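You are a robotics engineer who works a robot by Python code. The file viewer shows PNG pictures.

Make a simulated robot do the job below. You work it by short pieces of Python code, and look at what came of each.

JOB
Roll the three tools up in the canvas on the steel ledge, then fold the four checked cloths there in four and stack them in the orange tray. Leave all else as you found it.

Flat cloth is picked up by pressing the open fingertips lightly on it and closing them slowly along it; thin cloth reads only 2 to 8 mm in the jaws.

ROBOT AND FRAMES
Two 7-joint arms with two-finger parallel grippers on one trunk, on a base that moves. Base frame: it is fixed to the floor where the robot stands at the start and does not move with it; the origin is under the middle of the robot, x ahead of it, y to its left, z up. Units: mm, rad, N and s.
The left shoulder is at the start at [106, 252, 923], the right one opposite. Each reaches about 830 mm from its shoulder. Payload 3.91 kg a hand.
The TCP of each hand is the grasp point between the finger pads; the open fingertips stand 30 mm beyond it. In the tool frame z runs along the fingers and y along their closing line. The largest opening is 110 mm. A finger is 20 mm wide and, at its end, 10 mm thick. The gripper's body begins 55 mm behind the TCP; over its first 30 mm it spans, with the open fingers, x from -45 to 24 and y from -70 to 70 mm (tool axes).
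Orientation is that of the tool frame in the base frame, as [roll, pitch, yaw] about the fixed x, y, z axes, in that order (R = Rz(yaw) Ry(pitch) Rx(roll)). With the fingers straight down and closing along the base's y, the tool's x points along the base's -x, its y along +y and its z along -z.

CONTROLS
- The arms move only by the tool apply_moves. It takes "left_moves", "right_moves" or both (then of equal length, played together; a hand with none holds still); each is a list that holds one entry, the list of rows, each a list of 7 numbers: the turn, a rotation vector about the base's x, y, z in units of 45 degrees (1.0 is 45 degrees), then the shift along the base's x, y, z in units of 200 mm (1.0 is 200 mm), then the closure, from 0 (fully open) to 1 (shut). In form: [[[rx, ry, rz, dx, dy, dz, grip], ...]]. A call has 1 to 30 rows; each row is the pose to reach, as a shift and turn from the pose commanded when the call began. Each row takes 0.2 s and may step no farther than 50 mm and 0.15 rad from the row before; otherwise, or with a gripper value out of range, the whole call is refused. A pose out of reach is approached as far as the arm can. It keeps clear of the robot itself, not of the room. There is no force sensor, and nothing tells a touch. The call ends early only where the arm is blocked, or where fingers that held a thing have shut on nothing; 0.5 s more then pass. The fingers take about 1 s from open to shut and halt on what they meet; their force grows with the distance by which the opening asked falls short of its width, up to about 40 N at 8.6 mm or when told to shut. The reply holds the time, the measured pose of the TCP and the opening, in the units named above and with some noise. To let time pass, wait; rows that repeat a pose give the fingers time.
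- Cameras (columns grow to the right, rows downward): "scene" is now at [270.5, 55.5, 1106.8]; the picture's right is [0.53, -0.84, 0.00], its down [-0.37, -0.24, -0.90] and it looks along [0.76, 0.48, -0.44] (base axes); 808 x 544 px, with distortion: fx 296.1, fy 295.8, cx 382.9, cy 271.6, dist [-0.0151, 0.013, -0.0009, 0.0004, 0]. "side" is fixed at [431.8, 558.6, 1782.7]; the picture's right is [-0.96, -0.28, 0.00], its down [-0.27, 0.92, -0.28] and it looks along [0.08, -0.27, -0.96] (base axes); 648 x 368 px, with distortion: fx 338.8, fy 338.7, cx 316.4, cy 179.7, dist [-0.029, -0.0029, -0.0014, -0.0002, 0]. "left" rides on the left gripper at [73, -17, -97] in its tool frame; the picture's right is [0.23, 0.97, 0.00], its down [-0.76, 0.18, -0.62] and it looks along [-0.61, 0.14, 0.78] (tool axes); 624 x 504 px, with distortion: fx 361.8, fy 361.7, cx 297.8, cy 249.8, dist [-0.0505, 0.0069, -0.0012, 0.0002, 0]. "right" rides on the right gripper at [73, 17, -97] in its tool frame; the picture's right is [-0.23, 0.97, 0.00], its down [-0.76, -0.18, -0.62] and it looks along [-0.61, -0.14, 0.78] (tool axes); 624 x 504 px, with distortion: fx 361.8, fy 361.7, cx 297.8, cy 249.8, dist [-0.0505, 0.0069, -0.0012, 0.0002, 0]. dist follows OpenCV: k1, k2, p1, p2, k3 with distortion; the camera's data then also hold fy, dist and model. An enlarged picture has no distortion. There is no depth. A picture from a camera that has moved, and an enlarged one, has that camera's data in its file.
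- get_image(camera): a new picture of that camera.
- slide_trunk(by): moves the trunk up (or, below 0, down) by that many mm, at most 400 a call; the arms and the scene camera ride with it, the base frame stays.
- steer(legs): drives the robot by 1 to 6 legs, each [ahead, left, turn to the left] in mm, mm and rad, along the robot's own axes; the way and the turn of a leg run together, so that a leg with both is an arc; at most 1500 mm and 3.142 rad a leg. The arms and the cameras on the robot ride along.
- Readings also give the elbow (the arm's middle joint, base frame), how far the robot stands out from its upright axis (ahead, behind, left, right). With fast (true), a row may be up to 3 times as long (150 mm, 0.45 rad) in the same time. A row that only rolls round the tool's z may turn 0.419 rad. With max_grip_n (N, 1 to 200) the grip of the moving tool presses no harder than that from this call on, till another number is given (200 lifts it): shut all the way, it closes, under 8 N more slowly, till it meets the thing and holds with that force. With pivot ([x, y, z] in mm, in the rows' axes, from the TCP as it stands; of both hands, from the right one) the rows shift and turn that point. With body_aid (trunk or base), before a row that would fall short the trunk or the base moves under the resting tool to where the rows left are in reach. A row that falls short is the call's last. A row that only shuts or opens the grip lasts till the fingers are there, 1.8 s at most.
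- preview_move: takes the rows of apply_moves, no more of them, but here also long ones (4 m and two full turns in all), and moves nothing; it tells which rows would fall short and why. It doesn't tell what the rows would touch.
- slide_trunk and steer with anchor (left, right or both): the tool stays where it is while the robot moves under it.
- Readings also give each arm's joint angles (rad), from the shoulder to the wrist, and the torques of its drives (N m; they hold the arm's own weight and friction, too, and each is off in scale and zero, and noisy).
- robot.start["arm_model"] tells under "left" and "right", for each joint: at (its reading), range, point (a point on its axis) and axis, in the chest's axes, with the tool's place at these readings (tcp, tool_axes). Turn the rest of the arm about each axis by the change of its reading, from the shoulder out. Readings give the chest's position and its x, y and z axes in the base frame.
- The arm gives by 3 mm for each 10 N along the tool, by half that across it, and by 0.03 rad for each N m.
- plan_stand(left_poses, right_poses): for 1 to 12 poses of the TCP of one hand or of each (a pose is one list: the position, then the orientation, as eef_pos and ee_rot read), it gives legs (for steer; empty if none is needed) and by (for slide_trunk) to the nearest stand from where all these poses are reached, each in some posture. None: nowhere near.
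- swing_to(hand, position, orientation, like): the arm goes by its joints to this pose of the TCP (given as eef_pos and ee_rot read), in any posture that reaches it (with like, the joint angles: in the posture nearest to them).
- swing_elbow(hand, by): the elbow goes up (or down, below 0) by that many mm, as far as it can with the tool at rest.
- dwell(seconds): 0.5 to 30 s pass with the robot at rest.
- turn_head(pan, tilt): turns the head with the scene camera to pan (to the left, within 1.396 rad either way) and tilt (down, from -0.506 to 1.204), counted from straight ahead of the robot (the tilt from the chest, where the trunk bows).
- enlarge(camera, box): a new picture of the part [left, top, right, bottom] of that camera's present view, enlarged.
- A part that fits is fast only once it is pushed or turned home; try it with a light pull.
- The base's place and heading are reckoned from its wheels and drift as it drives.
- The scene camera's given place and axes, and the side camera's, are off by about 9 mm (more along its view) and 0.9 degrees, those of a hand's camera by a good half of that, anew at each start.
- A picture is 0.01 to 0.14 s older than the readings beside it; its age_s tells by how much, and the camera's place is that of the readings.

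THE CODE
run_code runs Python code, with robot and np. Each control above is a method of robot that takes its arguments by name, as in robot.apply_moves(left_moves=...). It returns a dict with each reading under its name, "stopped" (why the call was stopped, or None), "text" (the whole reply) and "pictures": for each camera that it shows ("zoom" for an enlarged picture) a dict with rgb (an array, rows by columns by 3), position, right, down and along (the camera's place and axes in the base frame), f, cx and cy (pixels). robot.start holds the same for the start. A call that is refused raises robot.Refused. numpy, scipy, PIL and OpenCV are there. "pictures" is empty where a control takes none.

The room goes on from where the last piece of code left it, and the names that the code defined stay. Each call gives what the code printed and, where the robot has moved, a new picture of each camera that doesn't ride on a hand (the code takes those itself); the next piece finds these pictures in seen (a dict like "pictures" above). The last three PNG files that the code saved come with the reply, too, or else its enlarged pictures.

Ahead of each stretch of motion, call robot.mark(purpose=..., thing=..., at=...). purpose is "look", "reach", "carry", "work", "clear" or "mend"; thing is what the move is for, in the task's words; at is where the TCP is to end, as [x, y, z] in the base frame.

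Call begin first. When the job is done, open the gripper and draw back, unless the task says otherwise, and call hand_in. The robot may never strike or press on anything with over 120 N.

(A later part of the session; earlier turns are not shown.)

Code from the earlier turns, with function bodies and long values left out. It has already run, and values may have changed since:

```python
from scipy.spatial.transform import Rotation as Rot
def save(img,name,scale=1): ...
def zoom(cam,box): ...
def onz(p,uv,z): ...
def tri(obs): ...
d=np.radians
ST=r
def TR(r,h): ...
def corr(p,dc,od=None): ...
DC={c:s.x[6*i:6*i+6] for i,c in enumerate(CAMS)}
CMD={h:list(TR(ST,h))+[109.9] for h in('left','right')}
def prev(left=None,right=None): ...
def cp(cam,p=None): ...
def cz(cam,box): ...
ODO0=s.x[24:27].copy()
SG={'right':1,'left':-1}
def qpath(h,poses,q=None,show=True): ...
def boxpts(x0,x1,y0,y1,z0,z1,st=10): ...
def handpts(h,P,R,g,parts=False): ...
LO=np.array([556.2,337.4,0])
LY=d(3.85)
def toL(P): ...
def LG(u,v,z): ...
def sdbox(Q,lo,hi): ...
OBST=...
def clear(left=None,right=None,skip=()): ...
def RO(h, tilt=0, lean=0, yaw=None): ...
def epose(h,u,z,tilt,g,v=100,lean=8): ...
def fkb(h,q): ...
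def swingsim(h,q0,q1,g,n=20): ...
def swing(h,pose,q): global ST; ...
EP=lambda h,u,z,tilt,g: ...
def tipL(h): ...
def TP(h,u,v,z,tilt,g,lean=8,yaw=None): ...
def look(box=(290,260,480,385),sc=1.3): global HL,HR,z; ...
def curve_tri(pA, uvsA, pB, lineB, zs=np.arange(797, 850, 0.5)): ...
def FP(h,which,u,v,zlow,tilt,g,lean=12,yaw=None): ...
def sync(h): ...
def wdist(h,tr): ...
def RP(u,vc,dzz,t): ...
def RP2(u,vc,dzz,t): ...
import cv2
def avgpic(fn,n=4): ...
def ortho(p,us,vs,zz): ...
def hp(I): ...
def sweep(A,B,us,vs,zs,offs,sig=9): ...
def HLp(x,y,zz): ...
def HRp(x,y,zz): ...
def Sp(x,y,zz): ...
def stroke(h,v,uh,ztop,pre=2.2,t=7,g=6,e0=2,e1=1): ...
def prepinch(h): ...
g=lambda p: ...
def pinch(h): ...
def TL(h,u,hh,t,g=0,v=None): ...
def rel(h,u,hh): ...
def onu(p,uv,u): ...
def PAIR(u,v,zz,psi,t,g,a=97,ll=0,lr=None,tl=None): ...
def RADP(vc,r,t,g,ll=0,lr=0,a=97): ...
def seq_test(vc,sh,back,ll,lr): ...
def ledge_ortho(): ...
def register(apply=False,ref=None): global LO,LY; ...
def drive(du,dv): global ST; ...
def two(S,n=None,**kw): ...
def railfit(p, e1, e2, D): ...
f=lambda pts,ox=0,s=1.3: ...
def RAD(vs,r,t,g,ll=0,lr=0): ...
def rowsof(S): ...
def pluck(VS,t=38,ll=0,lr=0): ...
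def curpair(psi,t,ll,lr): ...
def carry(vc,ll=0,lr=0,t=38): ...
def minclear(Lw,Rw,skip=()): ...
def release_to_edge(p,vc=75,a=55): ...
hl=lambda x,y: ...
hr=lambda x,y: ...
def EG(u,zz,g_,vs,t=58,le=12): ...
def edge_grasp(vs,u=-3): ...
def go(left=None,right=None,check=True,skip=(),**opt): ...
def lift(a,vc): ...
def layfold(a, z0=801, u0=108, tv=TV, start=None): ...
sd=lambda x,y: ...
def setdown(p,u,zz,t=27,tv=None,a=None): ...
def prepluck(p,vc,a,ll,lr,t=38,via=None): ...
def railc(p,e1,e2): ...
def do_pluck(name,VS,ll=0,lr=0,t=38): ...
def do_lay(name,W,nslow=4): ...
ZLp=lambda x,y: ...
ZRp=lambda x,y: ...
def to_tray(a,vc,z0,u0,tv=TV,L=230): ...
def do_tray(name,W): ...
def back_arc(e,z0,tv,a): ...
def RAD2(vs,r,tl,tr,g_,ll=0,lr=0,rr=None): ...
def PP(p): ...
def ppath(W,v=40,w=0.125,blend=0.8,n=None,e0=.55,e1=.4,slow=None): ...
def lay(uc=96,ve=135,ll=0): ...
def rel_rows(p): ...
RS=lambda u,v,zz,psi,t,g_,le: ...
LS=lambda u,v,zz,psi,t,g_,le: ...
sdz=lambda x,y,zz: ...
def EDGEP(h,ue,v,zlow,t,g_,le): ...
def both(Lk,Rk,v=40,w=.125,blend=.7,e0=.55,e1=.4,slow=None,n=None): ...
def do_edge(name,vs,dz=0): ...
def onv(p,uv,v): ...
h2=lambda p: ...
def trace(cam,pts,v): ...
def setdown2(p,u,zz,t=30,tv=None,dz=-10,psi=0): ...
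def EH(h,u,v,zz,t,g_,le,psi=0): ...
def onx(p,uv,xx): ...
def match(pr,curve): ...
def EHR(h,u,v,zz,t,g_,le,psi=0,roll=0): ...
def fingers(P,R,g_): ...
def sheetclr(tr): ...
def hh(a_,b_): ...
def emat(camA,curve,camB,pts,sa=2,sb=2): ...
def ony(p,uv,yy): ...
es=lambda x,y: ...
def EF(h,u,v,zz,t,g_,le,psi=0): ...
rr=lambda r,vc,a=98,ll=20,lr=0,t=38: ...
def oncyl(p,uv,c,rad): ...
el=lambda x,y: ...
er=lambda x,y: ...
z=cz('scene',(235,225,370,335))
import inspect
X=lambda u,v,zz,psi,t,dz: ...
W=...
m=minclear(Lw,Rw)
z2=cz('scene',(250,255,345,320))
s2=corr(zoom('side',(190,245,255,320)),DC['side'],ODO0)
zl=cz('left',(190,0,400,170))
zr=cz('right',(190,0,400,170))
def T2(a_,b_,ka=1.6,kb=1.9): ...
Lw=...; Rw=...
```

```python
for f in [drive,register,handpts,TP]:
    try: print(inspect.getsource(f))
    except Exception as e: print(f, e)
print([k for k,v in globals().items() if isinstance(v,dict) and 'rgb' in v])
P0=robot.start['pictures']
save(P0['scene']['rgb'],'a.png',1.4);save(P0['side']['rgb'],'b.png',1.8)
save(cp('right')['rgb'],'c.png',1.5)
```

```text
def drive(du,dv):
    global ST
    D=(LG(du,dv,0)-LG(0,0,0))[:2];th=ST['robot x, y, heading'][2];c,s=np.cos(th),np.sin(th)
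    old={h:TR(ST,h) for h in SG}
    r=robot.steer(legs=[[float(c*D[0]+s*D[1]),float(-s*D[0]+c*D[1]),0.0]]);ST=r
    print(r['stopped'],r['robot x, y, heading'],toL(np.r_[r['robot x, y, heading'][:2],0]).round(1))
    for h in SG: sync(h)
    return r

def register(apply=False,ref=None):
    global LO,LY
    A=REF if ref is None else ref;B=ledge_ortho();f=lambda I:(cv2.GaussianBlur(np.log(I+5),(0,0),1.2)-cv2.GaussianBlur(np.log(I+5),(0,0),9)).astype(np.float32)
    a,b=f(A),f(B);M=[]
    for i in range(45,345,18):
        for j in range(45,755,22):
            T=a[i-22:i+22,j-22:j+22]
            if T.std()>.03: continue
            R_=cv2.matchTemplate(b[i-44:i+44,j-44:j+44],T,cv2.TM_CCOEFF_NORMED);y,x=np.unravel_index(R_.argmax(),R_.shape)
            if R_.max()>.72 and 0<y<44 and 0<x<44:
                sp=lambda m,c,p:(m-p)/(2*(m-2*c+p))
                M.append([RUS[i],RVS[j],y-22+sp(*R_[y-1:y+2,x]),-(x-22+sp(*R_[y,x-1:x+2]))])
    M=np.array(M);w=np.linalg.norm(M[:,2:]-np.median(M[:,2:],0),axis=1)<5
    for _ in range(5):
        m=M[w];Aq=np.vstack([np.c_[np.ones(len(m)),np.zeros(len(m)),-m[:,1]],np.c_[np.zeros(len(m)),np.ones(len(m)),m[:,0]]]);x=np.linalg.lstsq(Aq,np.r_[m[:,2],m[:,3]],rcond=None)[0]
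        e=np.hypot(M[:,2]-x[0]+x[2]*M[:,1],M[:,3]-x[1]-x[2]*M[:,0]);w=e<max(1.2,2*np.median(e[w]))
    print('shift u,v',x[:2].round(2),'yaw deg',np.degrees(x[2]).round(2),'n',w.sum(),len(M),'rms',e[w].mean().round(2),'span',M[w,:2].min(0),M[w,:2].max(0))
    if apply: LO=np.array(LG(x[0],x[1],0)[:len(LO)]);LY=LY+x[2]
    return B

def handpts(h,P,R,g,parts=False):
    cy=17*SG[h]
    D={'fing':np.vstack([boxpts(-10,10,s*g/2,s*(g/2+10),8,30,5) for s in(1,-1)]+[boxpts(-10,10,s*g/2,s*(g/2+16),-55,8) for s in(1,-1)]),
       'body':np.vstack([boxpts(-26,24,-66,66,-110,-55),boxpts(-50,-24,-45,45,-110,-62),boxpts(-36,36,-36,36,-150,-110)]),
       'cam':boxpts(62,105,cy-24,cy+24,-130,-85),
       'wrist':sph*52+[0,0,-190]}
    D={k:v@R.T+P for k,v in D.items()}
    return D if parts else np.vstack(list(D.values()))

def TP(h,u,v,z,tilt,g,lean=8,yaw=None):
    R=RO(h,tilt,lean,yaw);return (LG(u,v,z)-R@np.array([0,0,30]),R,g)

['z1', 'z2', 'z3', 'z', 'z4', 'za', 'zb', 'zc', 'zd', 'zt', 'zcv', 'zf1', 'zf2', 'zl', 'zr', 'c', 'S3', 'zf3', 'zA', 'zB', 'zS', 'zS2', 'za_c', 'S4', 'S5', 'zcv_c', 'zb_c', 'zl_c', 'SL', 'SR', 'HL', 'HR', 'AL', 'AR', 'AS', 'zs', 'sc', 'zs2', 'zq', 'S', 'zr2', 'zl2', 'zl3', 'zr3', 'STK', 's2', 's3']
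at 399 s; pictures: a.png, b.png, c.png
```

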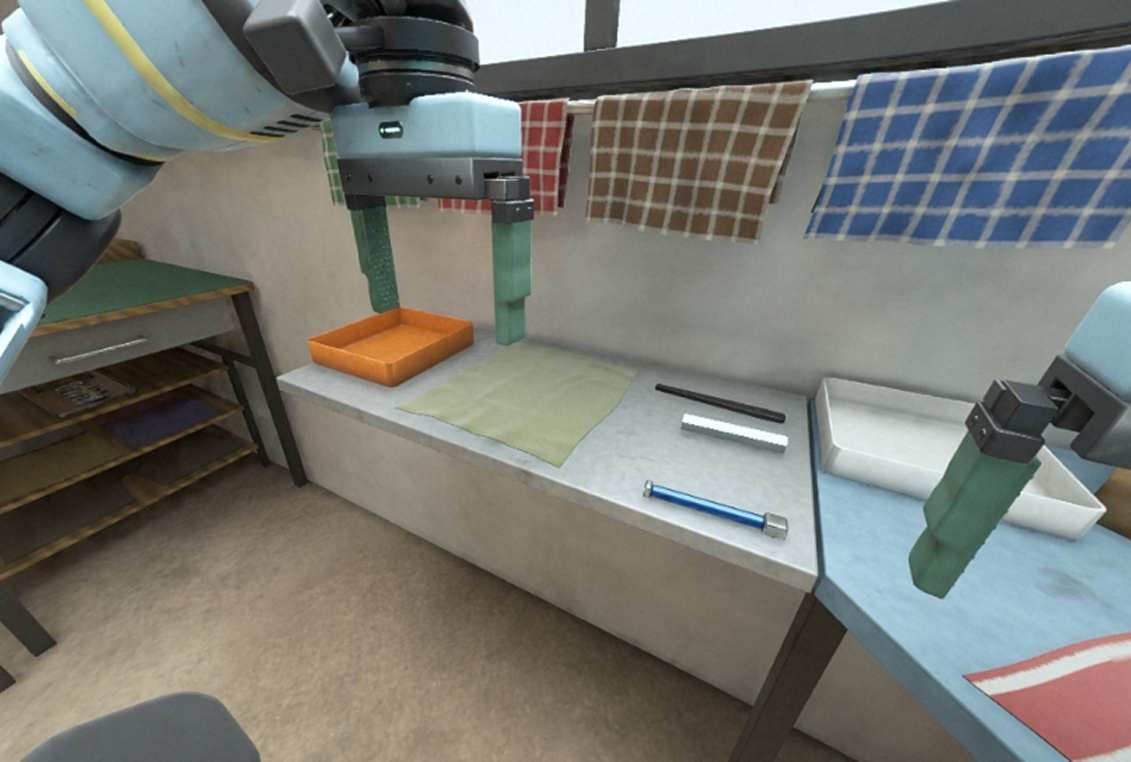

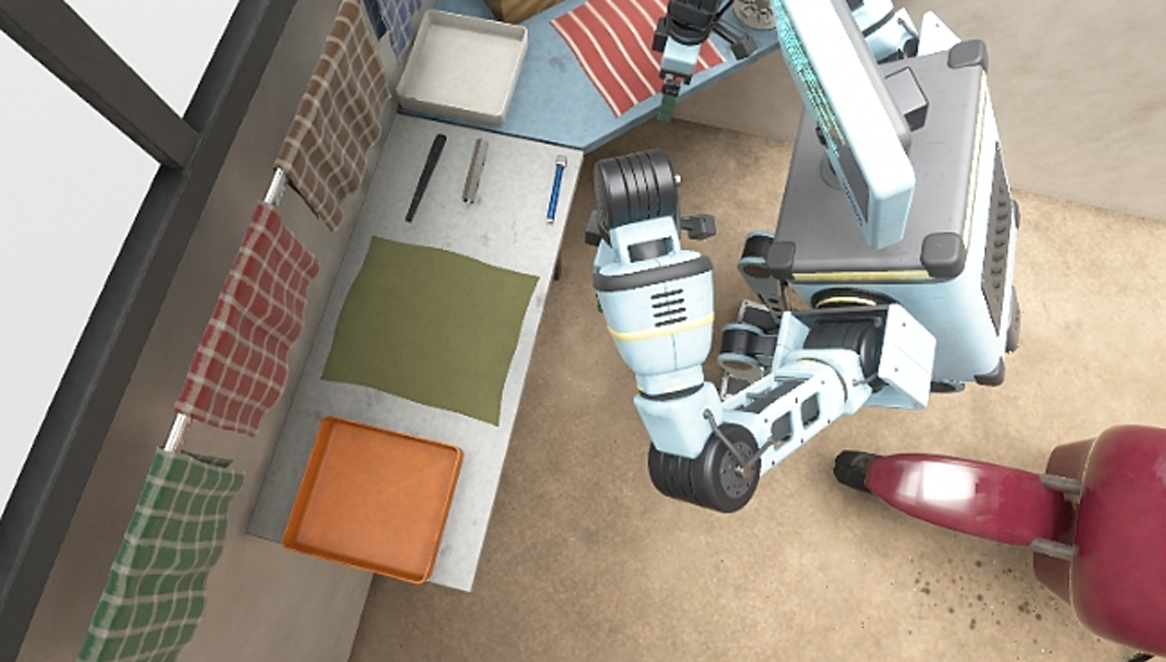

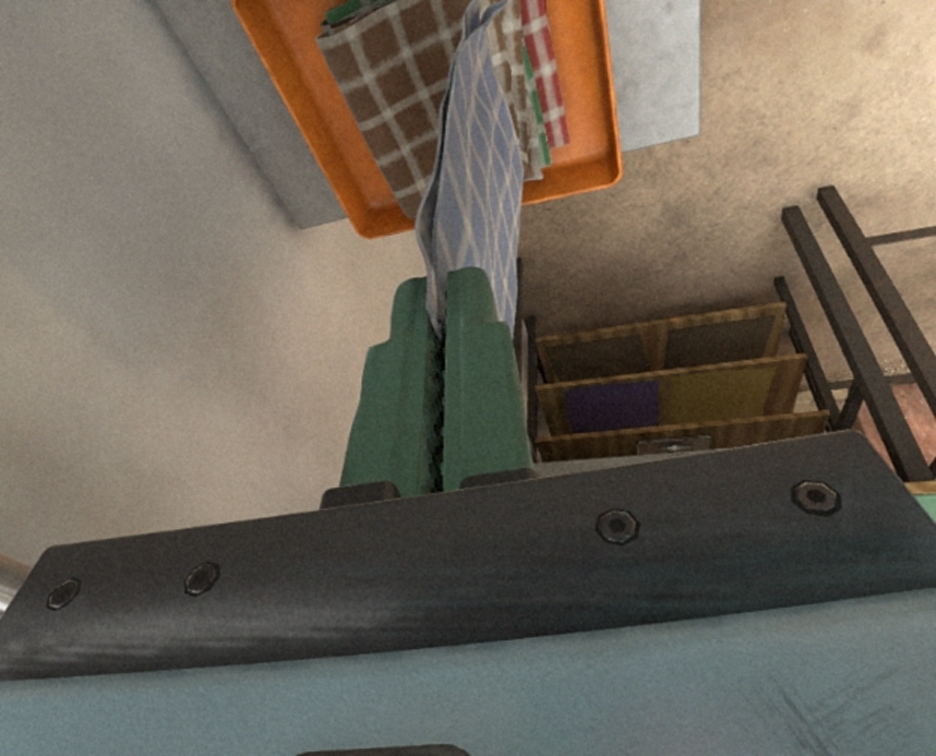

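```python
ZB=cz('scene',(220,190,390,345))
tray_before=[toL(onz(ZB,p_,841))[0].round(1) for p_ in [(195,440),(549,440),(568,165)]];print(tray_before)
D=(LG(25,110,0)-LG(0,0,0))[:2];th=ST['robot x, y, heading'][2];c_,s_=np.cos(th),np.sin(th)
robot.mark(purpose='mend',thing='blue checked cloth, stand nearer to lay it from the far side',at=[float(x) for x in CMD['right'][0]])
r=robot.steer(legs=[[float(c_*D[0]+s_*D[1]),float(-s_*D[0]+c_*D[1]),0.0]],anchor='both');ST=r
print(r['text'])
for h in SG: print(h,(TR(r,h)[0]-CMD[h][0]).round(1))
```

```text
[array([ 67.9, 378.5, 841. ]), array([ 67.3, 181.3, 841. ]), array([276.4, 183. , 841. ])]
t: 402.3
left_eef_pos: [662.3, 678.2, 1138.6]
left_ee_rot: [2.997, 0.21, 1.499]
left_finger_gap: 2.6
left_joint angles: [2.342, 0.674, -1.658, 1.894, 1.887, -1.375, -0.463]
left_joint torques: [14.2, 0.73, 6.57, -4.14, -0.22, -0.61, 0.16]
left_elbow: [489.9, 989.1, 1294.0]
right_eef_pos: [657.6, 564.1, 1134.9]
right_ee_rot: [-2.997, 0.213, -1.576]
right_finger_gap: 2.6
right_joint angles: [1.869, 0.244, -1.086, 1.777, 1.447, -1.827, -0.028]
right_joint torques: [19.02, 0.85, 6.61, -0.71, -0.22, -0.68, 0.08]
right_elbow: [601.9, 251.1, 1179.2]
trunk travel left (down, up): [-446.0, 68.0]
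robot x, y, heading: [207.2, 536.2, 0.059]
stands out: [520.0, 280.0, 500.0, 370.0]
chest position: [237.6, 538.6, 1195.2]
chest axes: [[0.931, 0.0498, -0.3616], [-0.0533, 0.9986, 0.0002], [0.3611, 0.0191, 0.9323]]
head pan, tilt: [0.0, 0.918]
right [-0.3 -4.  -0.2]
left [-0.  -4.3 -0.5]
at 402 s; pictures: scene, side, 1019_zoom.png
```

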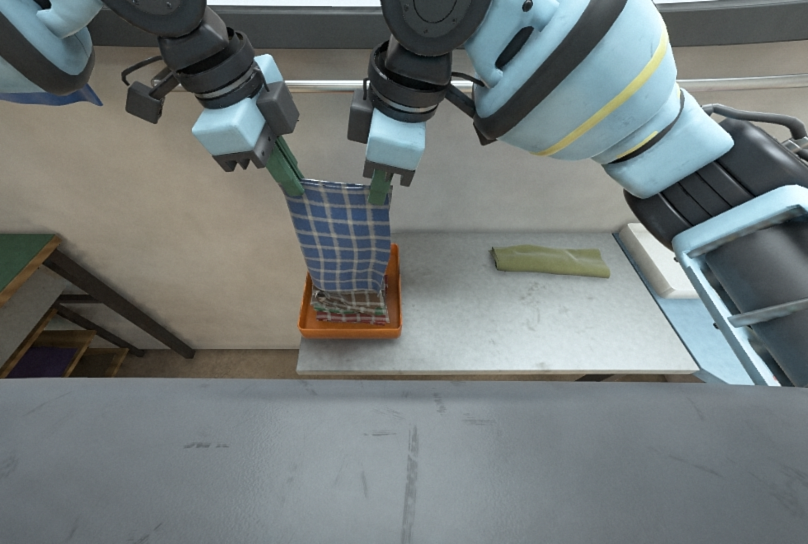

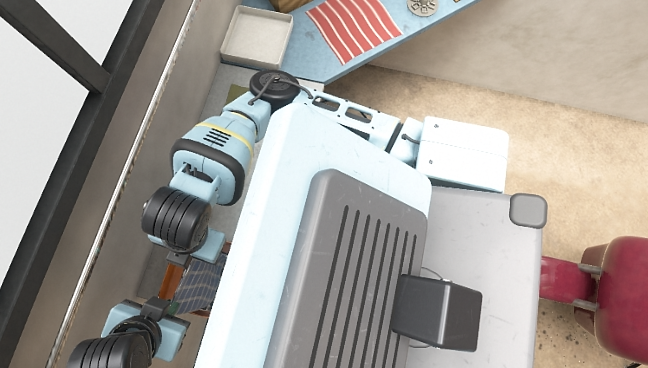

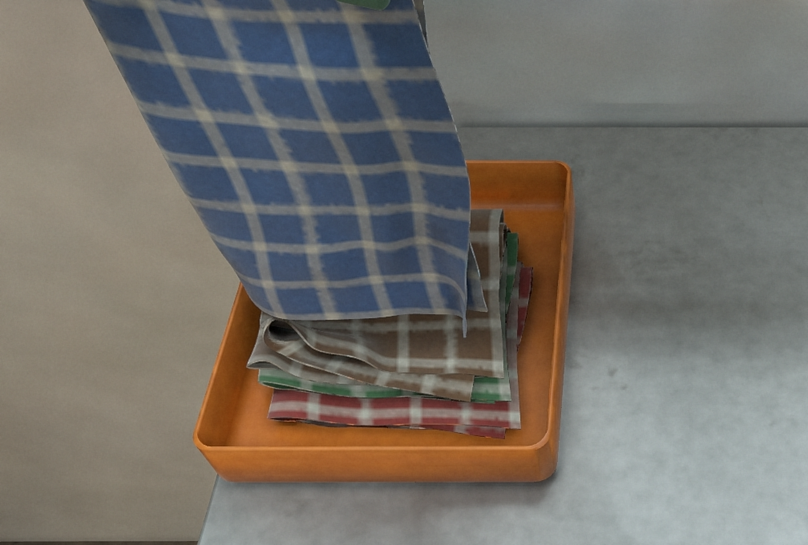

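```python
for h in SG: sync(h)
B=register()
look((270,165,440,350))
q=cz('scene',(0,40,140,140));save(q['rgb'],'c.png')
# compare tray rim before/after by re-projection
def ortho(p,zz,us,vs):
    U,V=np.meshgrid(us,vs,indexing='ij');Pw=np.array([LG(u_,v_,zz) for u_,v_ in zip(U.ravel(),V.ravel())])
    Rm=np.array([p['right'],p['down'],p['along']]);C=(Pw-np.array(p['position']))@Rm.T
    x=p['f']*C[:,0]/C[:,2]+p['cx'];y=p['f']*C[:,1]/C[:,2]+p['cy']
    return cv2.remap(p['rgb'],x.reshape(U.shape).astype('f4'),y.reshape(U.shape).astype('f4'),cv2.INTER_LINEAR)
us=np.arange(310,30,-.5);vs=np.arange(410,150,-.5)
A_=ortho(ZB,841,us,vs);B_=ortho(z,841,us,vs)
save(np.hstack([A_,B_,(A_//2+B_//2)]),'d.png')
```

```text
shift u,v [-0.52 -2.68] yaw deg -0.03 n 256 267 rms 0.23 span [  43. -349.] [313. 157.]
at 403 s; pictures: b.png, c.png, d.png
```

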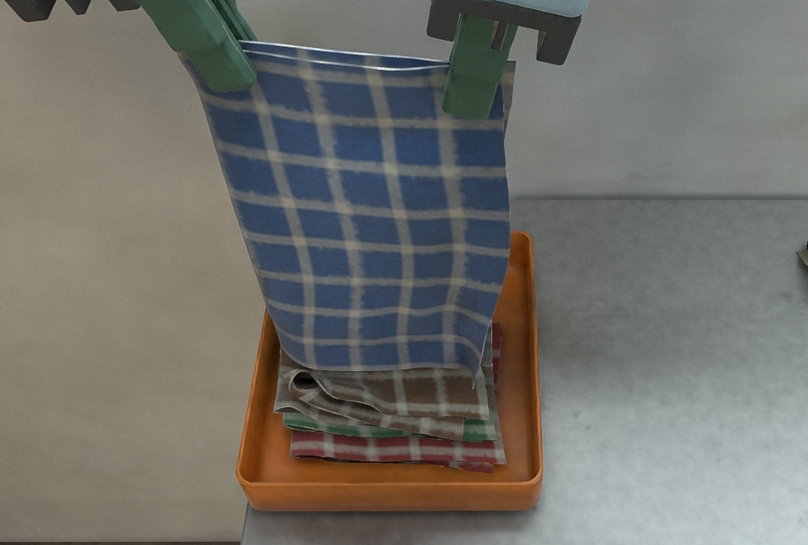

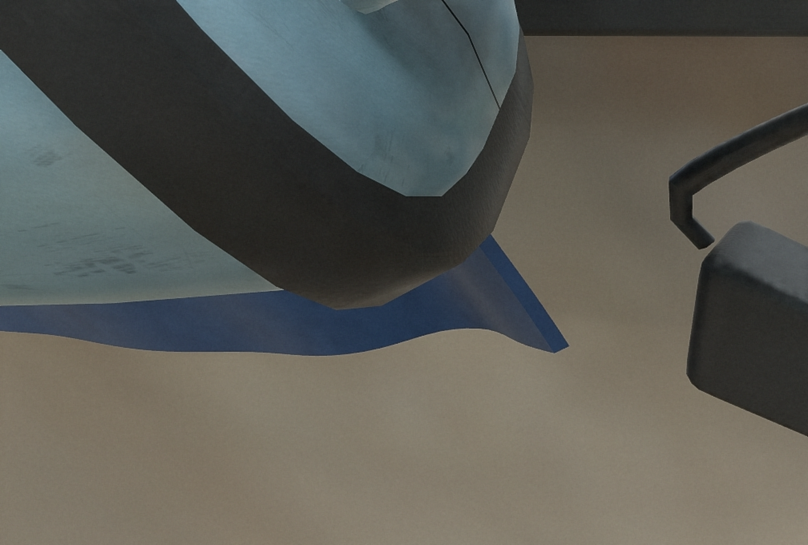

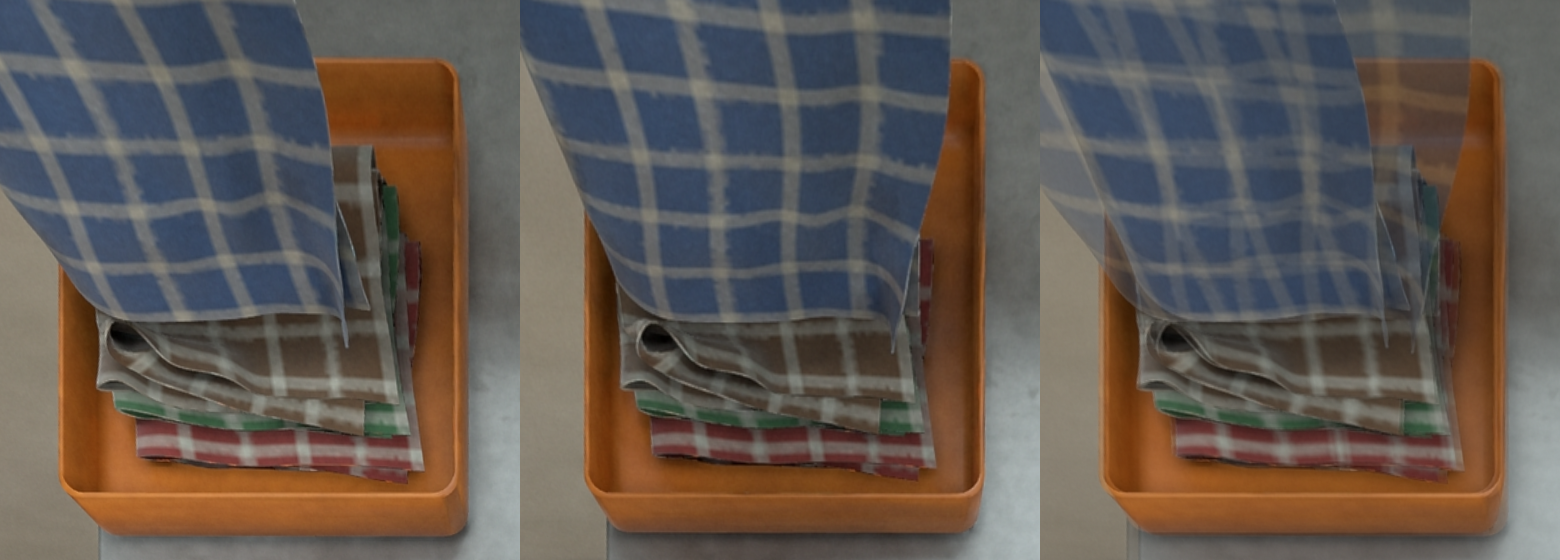

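```python
B=register(apply=True)
print(tipL('left').round(1),tipL('right').round(1))
for n,p_,u_ in [('topL',(182,53),125),('topR',(510,62),122),('topR2',(516,62),128),('lowL',(283,350),145),('lowR',(480,370),128),('midL',(240,232),135),('midR',(511,225),130)]: print(n,onu(z,p_,u_).round(0))
c0=curpair(-6,8,12,12);print(np.round(c0,1))
W0=[c0[0],c0[1],c0[2],-6,8,0,c0[6],12,12,0,-4]
print([np.linalg.norm(PP(W0)[h][0]-CMD[h][0]).round(1) for h in SG],[np.degrees(Rot.from_matrix(PP(W0)[h][1]@CMD[h][1].T).magnitude()).round(2) for h in SG])
W=[W0,X(200,278,1108,-4,34,-4),X(262,278,1088,-2,56,-4)]
Lw,Rw=ppath(W,v=36);print(len(Lw),wdist('left',Lw),wdist('right',Rw));m=minclear(Lw,Rw);prev(Lw,Rw)
W2=W+[X(264,278,1040,-2,56,-4),X(200,278,1010,-2,45,-8),X(105,278,1000,-2,32,-12),X(42,278,905,0,14,-25),X(117,282,920,0,-4,-22),X(205,285,868,0,-16,-15)]
L2,R2=ppath(W2,v=36);print(len(L2),wdist('left',L2),wdist('right',R2));m=minclear(L2,R2);prev(L2,R2)
```

```text
Traceback (most recent call last):
  File "code104", line 10, in register
    A=REF if ref is None else ref;B=ledge_ortho();f=lambda I:(cv2.GaussianBlur(np.log(I+5),(0,0),1.2)-cv2.GaussianBlur(np.log(I+5),(0,0),9)).astype(np.float32)
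                                    ~~~~~~~~~~~^^
  File "code104", line 6, in ledge_ortho
    return ortho(p,RUS,RVS,797.)
  File "code239", line 7, in ortho
    U,V=np.meshgrid(us,vs,indexing='ij');Pw=np.array([LG(u_,v_,zz) for u_,v_ in zip(U.ravel(),V.ravel())])
                                                      ~~^^^^^^^^^^
  File "code28", line 23, in LG
    def LG(u,v,z): return LO+Rz(LY)@np.array([u,v,0])+[0,0,z]
                          ~~~~~~~~~~~~~~~~~~~~~~~~~~~^~~~~~~~
ValueError: setting an array element with a sequence. The requested array has an inhomogeneous shape after 1 dimensions. The detected shape was (3,) + inhomogeneous part.
at 403 s; pictures: 1029_zoom.png, 1030_zoom.png, 1031_zoom.png
```

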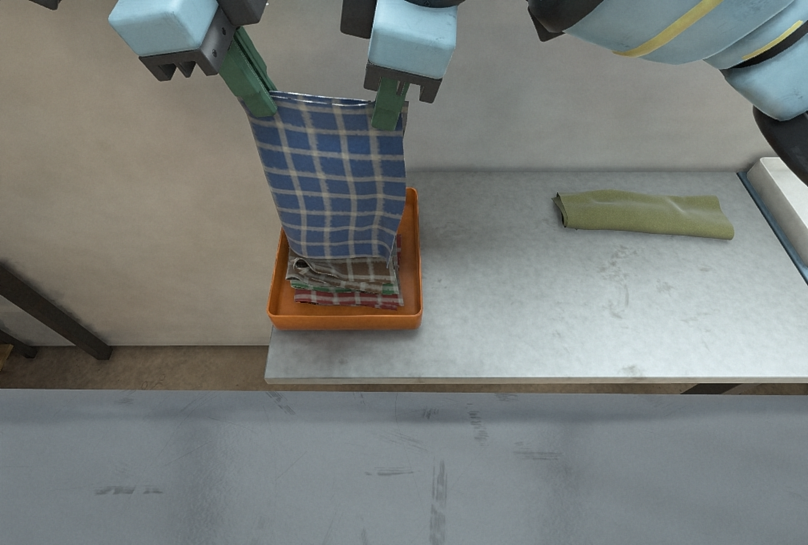

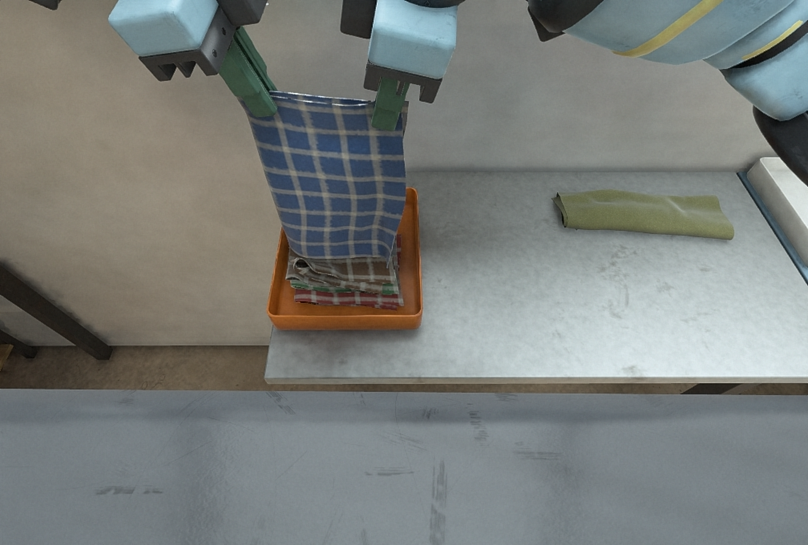

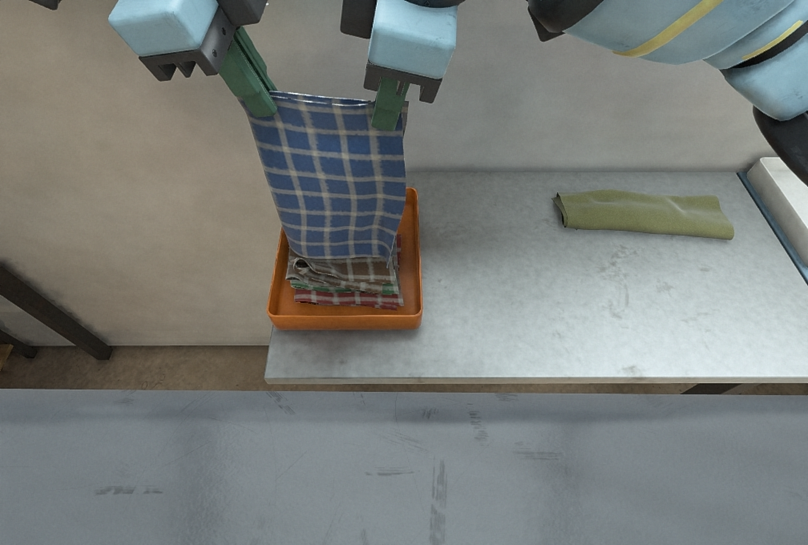

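```python
_o=ortho
def ortho(p,us,vs,zz): return _o(p,zz,us,vs)
LO=np.array(LG(-0.52,-2.68,0)[:len(LO)]);LY=LY+d(-0.03)
print(tipL('left').round(1),tipL('right').round(1))
for n,p_,u_ in [('topL',(182,53),125),('topR',(510,62),122),('topR2',(516,62),128),('lowL',(283,350),145),('lowR',(480,370),128),('midL',(240,232),135),('midR',(511,225),130)]: print(n,onu(z,p_,u_).round(0))
c0=curpair(-6,8,12,12);print(np.round(c0,1))
W0=[c0[0],c0[1],c0[2],-6,8,0,c0[6],12,12,0,-4]
print([np.linalg.norm(PP(W0)[h][0]-CMD[h][0]).round(1) for h in SG],[np.degrees(Rot.from_matrix(PP(W0)[h][1]@CMD[h][1].T).magnitude()).round(2) for h in SG])
W=[W0,X(200,278,1108,-4,34,-4),X(262,278,1088,-2,56,-4)]
Lw,Rw=ppath(W,v=36);print(len(Lw),wdist('left',Lw),wdist('right',Rw));m=minclear(Lw,Rw);prev(Lw,Rw)
W2=W+[X(264,278,1040,-2,56,-4),X(200,278,1010,-2,45,-8),X(105,278,1000,-2,32,-12),X(42,278,905,0,14,-25),X(117,282,920,0,-4,-22),X(205,285,868,0,-16,-15)]
L2,R2=ppath(W2,v=36);print(len(L2),wdist('left',L2),wdist('right',R2));m=minclear(L2,R2);prev(L2,R2)
```

```text
[ 133.4  330.1 1109.6] [ 122.5  229.2 1105.9]
topL [ 125.  347. 1126.]
topR [ 122.  208. 1124.]
topR2 [ 128.  205. 1119.]
lowL [145. 354. 873.]
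lowR [128. 221. 874.]
midL [ 135.  352. 1002.]
midR [ 130.  205. 1013.]
[ 128.   279.7 1107.7   -6.     8.     0.    50.7   12.    12. ]
[np.float64(0.3), np.float64(0.2)] [np.float64(0.4), np.float64(0.25)]
8 [419. 410. 401. 393. 386. 382. 381. 381.] [449. 443. 437. 432. 427. 425. 425. 426.]
clearance: {'hh': (42.2, 0)}
PREVIEW every row is in reach
23 [419. 410. 402. 394. 387. 382. 381. 381. 376. 359. 339. 318. 300. 292.
 292. 297. 324. 372. 422. 468. 511. 546. 564.] [449. 443. 438. 433. 428. 425. 425. 426. 421. 407. 389. 370. 354. 348.
 349. 356. 381. 424. 470. 513. 554. 588. 604.]
clearance: {'hh': (42.2, 0)}
PREVIEW every row is in reach
at 403 s; pictures: scene, side
```

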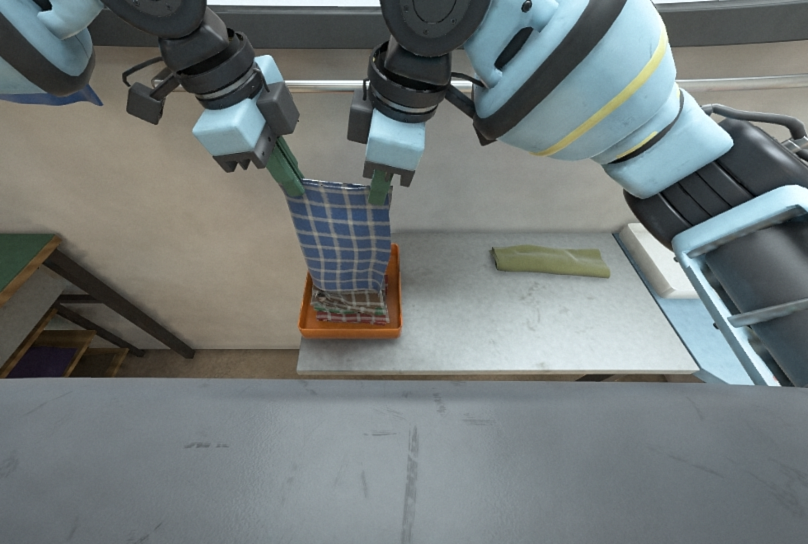

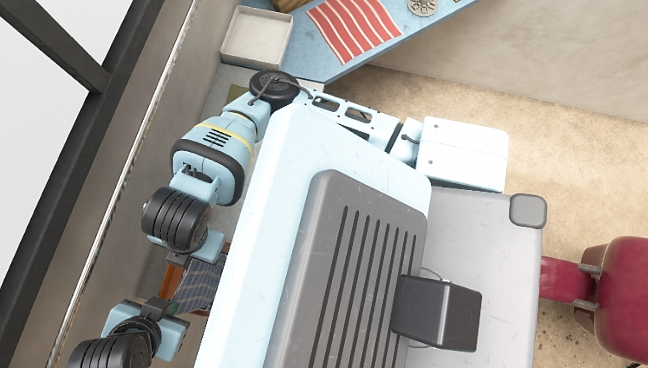

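```python
W=[W0,X(200,281,1110,-4,33,-4),X(250,281,1098,-2,50,-4),X(262,281,1078,-2,55,-4)]
Lw,Rw=ppath(W,v=36);print(len(Lw));m=minclear(Lw,Rw)
robot.mark(purpose='carry',thing='blue checked cloth, to the far side of the stack',at=[float(x) for x in Rw[-1][0]])
if m>8: r=go(Lw,Rw,check=False)
look((280,190,430,350))
```

```text
8
clearance: {'hh': (42.2, 0)}
PREVIEW every row is in reach
t=404.9 left pos [ 771.7  688.1 1096.5] err [-0.22  0.43 -0.33] rot err [-0.1  0.1 -0.1] gap 2.6 q [ 2.19  0.72 -1.81  2.06  0.74 -1.04 -0.04] elbow [495.0, 1002.9, 1246.8] F [ 3.   0.2 22.5]
t=404.9 right pos [ 775.6  573.8 1093.3] err [0.13 0.55 0.47] rot err [ 0.3  0.3 -0.1] gap 2.6 q [ 1.84  0.34 -1.42  1.87  0.59 -1.42 -0.13] elbow [597.1, 225.1, 1160.2] F [ 5.5  0.6 28.8]
at 406 s; pictures: scene, side, a.png, b.png
```

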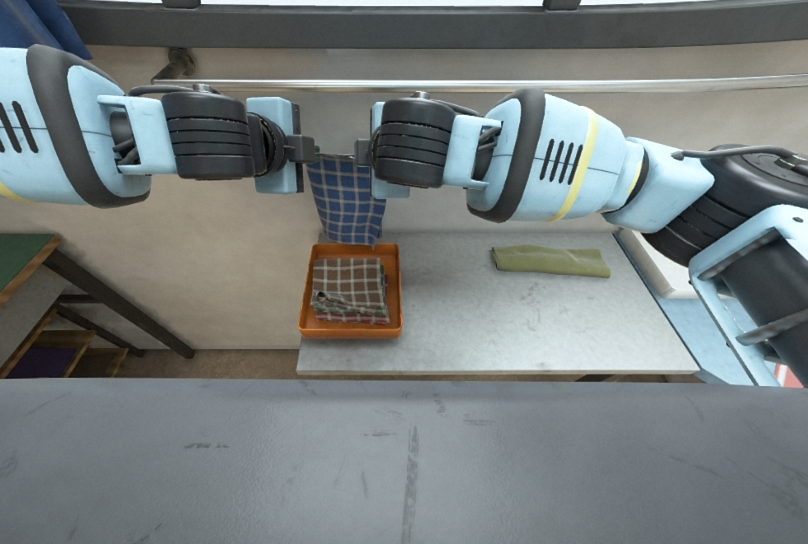

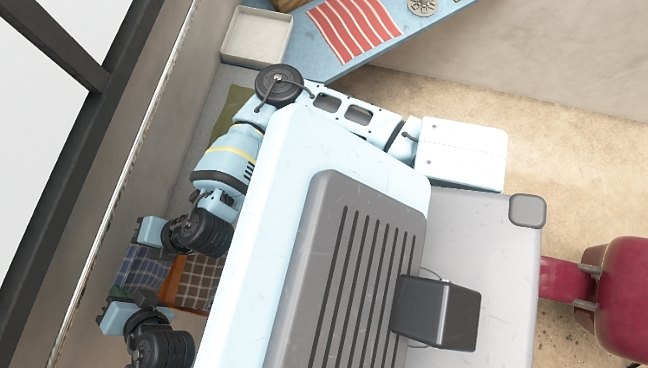

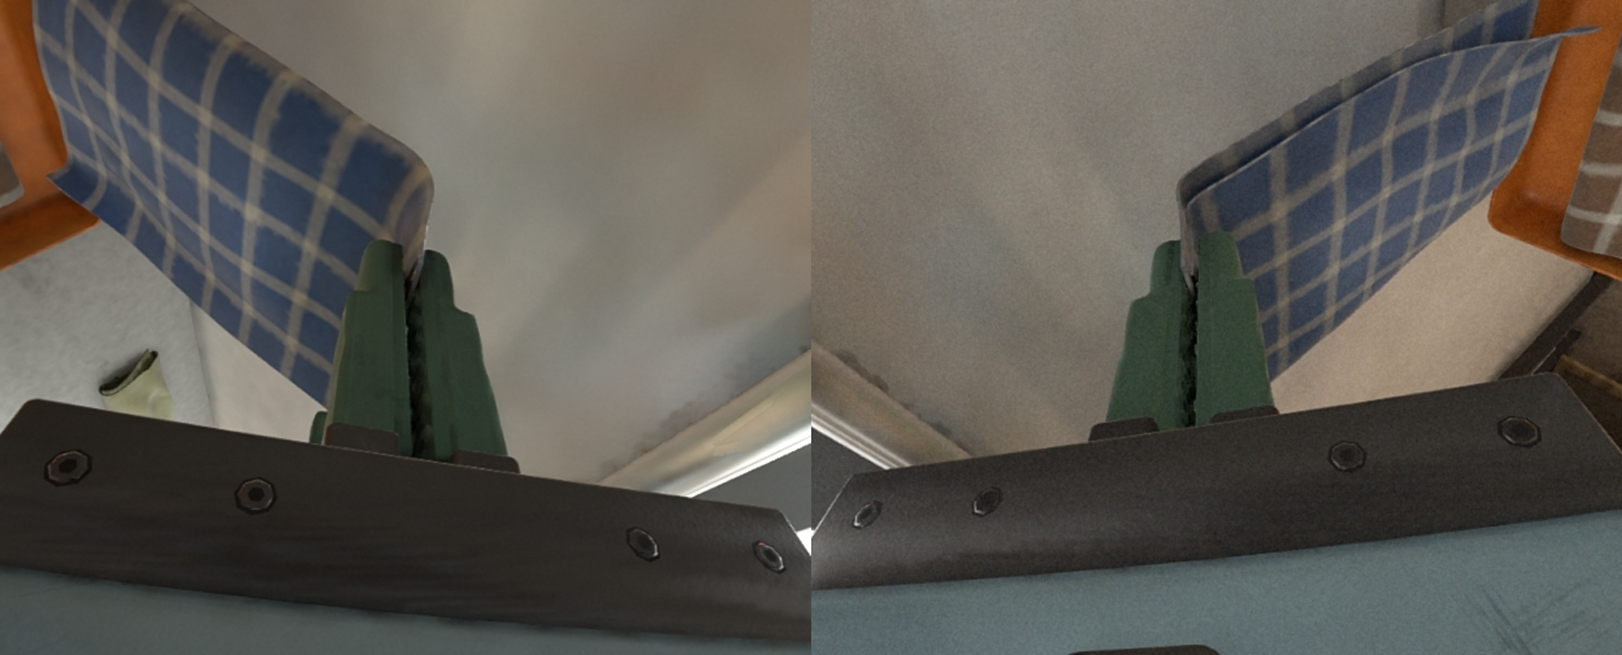

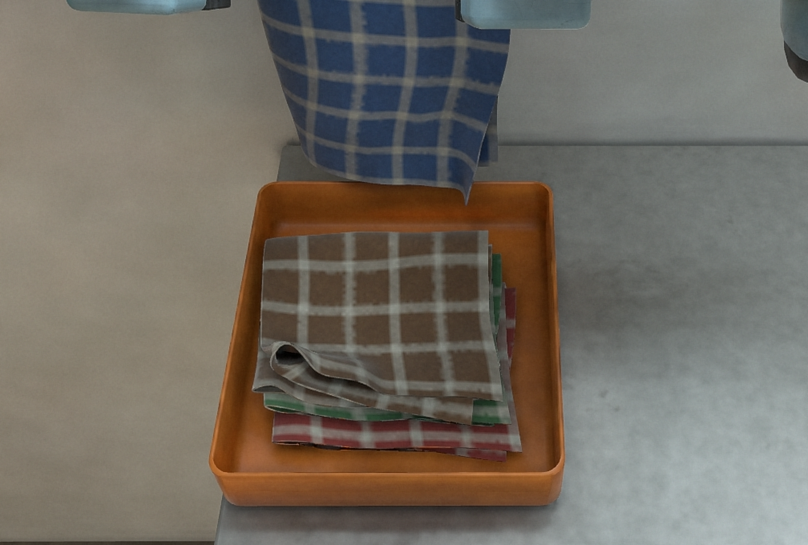

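```python
def T3(*obs):
    x,e=tri(list(obs));return toL(x)[0].round(0),np.round(e,1)
print('tip',*T3((z,(467,205)),hl(48,176),hr(1600,30)))
print('brown far-left',*T3((z,(263,240)),hr(1562,240)))
print('brown far-right',*T3((z,(487,231)),hl(22,195)))
print('rim far-left',*T3((z,(260,187)),hr(1491,222)), 'rim FR',Sp(551,187,841))
for p_ in [(396,184),(352,180),(313,165),(497,161)]: print(p_,Sp(*p_,850),Sp(*p_,860))
s2=corr(zoom('side',(110,225,210,325)),DC['side'],ODO0);save(s2['rgb'],'d.png',1.6)
```

```text
tip [247. 239. 857.] [2.  3.  2.6]
brown far-left [234. 373. 837.] [0.6 0.6]
brown far-right [237. 224. 843.] [1.1 1.1]
rim far-left [281. 381. 835.] [0.3 0.3] rim FR [276. 181. 841.]
(396, 184) [270. 286. 850.] [262. 284. 860.]
(352, 180) [274. 316. 850.] [265. 314. 860.]
(313, 165) [288. 343. 850.] [279. 341. 860.]
(497, 161) [291. 218. 850.] [282. 218. 860.]
at 407 s; pictures: d.png
```

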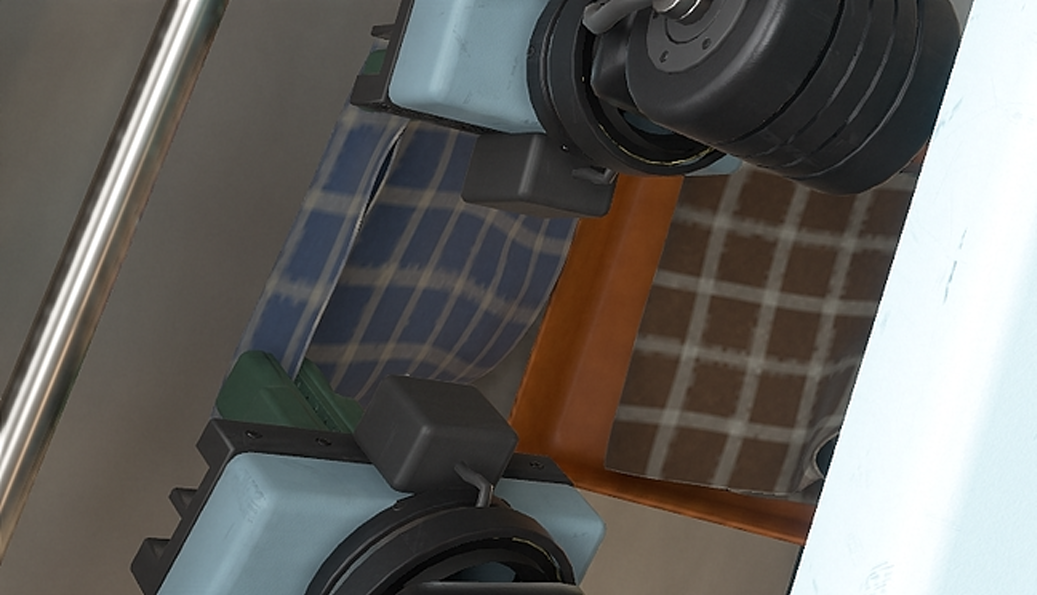

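```python
W=[W[-1],X(265,264,1062,-2,55,-4),X(260,262,1048,-2,53,-4),X(228,281,1036,-2,49,-4),X(178,286,1014,-2,42,-5),X(128,286,1000,-2,35,-7)]
Lw,Rw=ppath(W,v=26,blend=.5,slow=[1.3,1.5,1.3,1,1]);print(len(Lw),wdist('left',Lw));m=minclear(Lw,Rw)
robot.mark(purpose='work',thing='blue checked cloth, laid on the stack from the far side',at=[float(x) for x in Rw[-1][0]])
if m>8: r=go(Lw,Rw,check=False)
look((280,190,430,350))
s2=corr(zoom('side',(110,225,210,325)),DC['side'],ODO0);save(s2['rgb'],'d.png',1.6)
```

```text
9 [385. 389. 381. 367. 352. 336. 321. 309. 303.]
clearance: {'hh': (42.6, 0)}
PREVIEW every row is in reach
t=409.5 left pos [ 644.8  684.3 1027.2] err [-0.29  0.25 -0.34] rot err [-0.2 -0.3  0.3] gap 2.6 q [ 2.15  0.79 -1.83  2.35  0.96 -1.19  0.08] elbow [482.9, 1018.9, 1233.9] F [ 3.7  0.6 23.4]
t=409.5 right pos [ 648.2  570.  1020.6] err [-0.44  0.37  0.06] rot err [ 0.  -0.1 -0.1] gap 2.6 q [ 1.71  0.33 -1.41  2.13  0.79 -1.65  0.07] elbow [591.0, 227.0, 1120.1] F [ 4.4 -1.6 30.3]
at 410 s; pictures: scene, side, a.png, b.png, d.png
```

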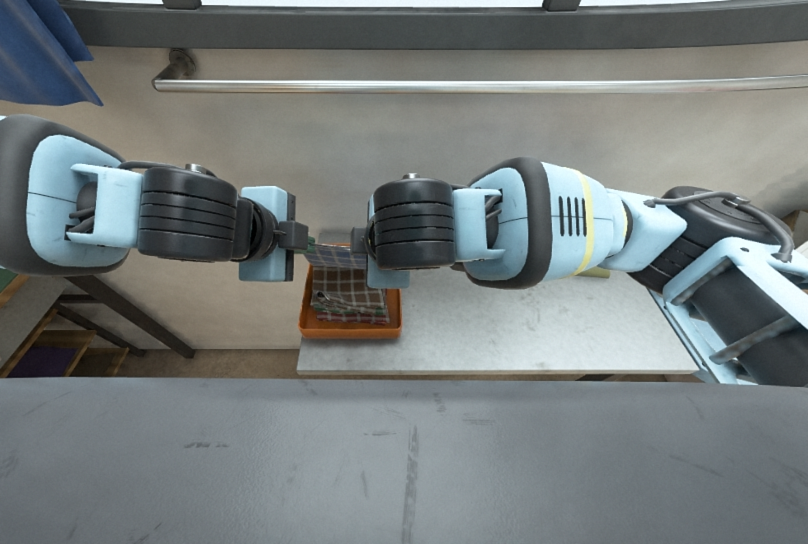

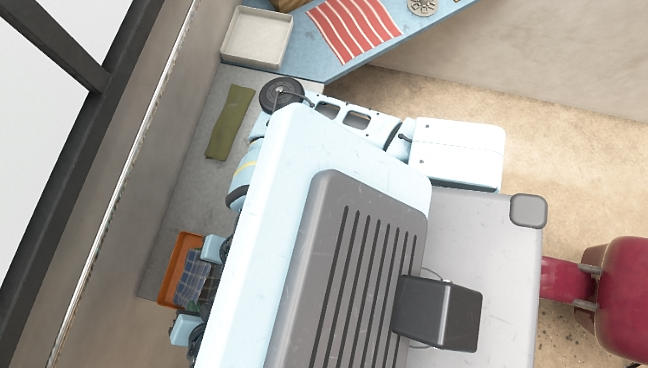

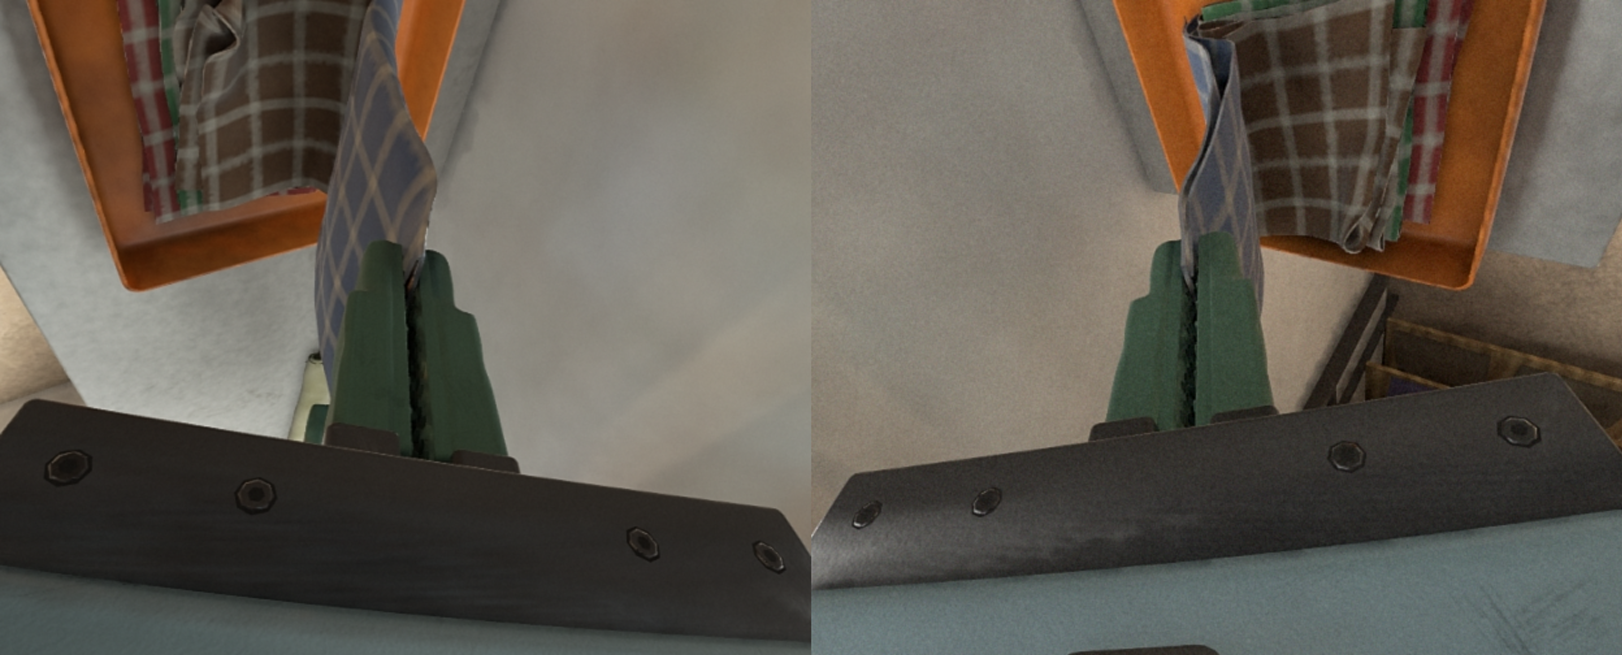

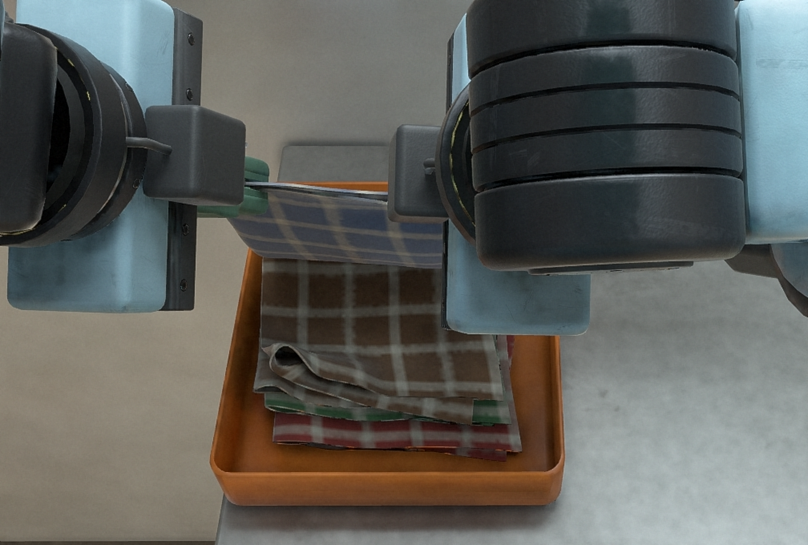

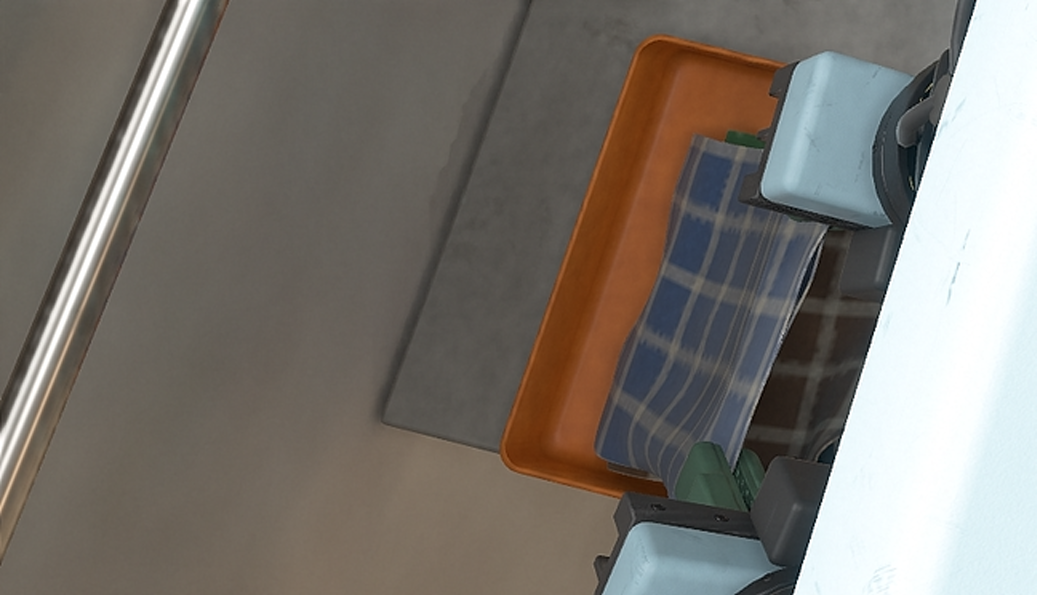

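```python
zr=cz('right',(250,0,360,110));save(zr['rgb'],'c.png',1.5)
def Dp(x,y,zz,k=1.6): return toL(onz(s2,(x/k,y/k),zz))[0].round(0)
print('rim',Dp(648,37,841),Dp(503,462,841),'ledge corner',Dp(383,424,797))
print('brown FL',Dp(607,468,837))
for p_,zz in [((695,136),845),((668,250),843),((640,330),846),((597,455),853)]: print(p_,Dp(*p_,zz))
print(T3((s2,(695/1.6,136/1.6)),hr(1184,36)))
```

```text
rim [281. 189. 841.] [281. 384. 841.] ledge corner [361. 388. 797.]
brown FL [236. 377. 837.]
(695, 136) [242. 228. 845.]
(668, 250) [238. 280. 843.]
(640, 330) [238. 316. 846.]
(597, 455) [236. 370. 853.]
(array([247., 229., 829.]), array([1.8, 1.8]))
at 410 s; pictures: c.png
```

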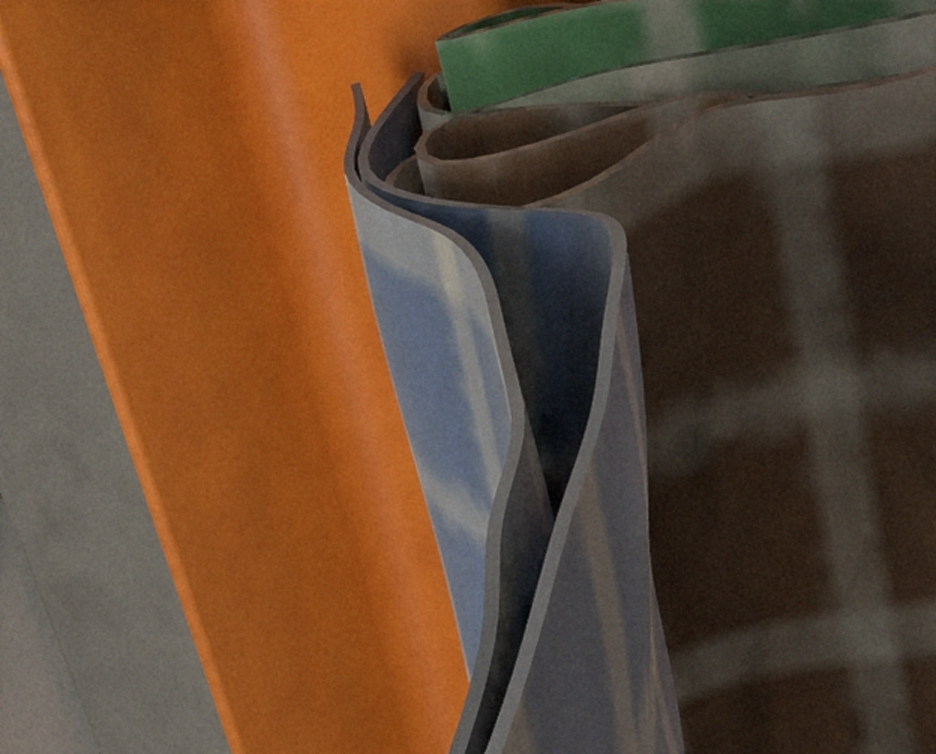

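```python
s3=corr(zoom('side',(160,243,215,312)),DC['side'],ODO0);save(s3['rgb'],'d.png',2.4)
zl=cz('left',(230,0,360,130));save(zl['rgb'],'c.png',1.2)
```

```text
at 410 s; pictures: d.png, c.png
```

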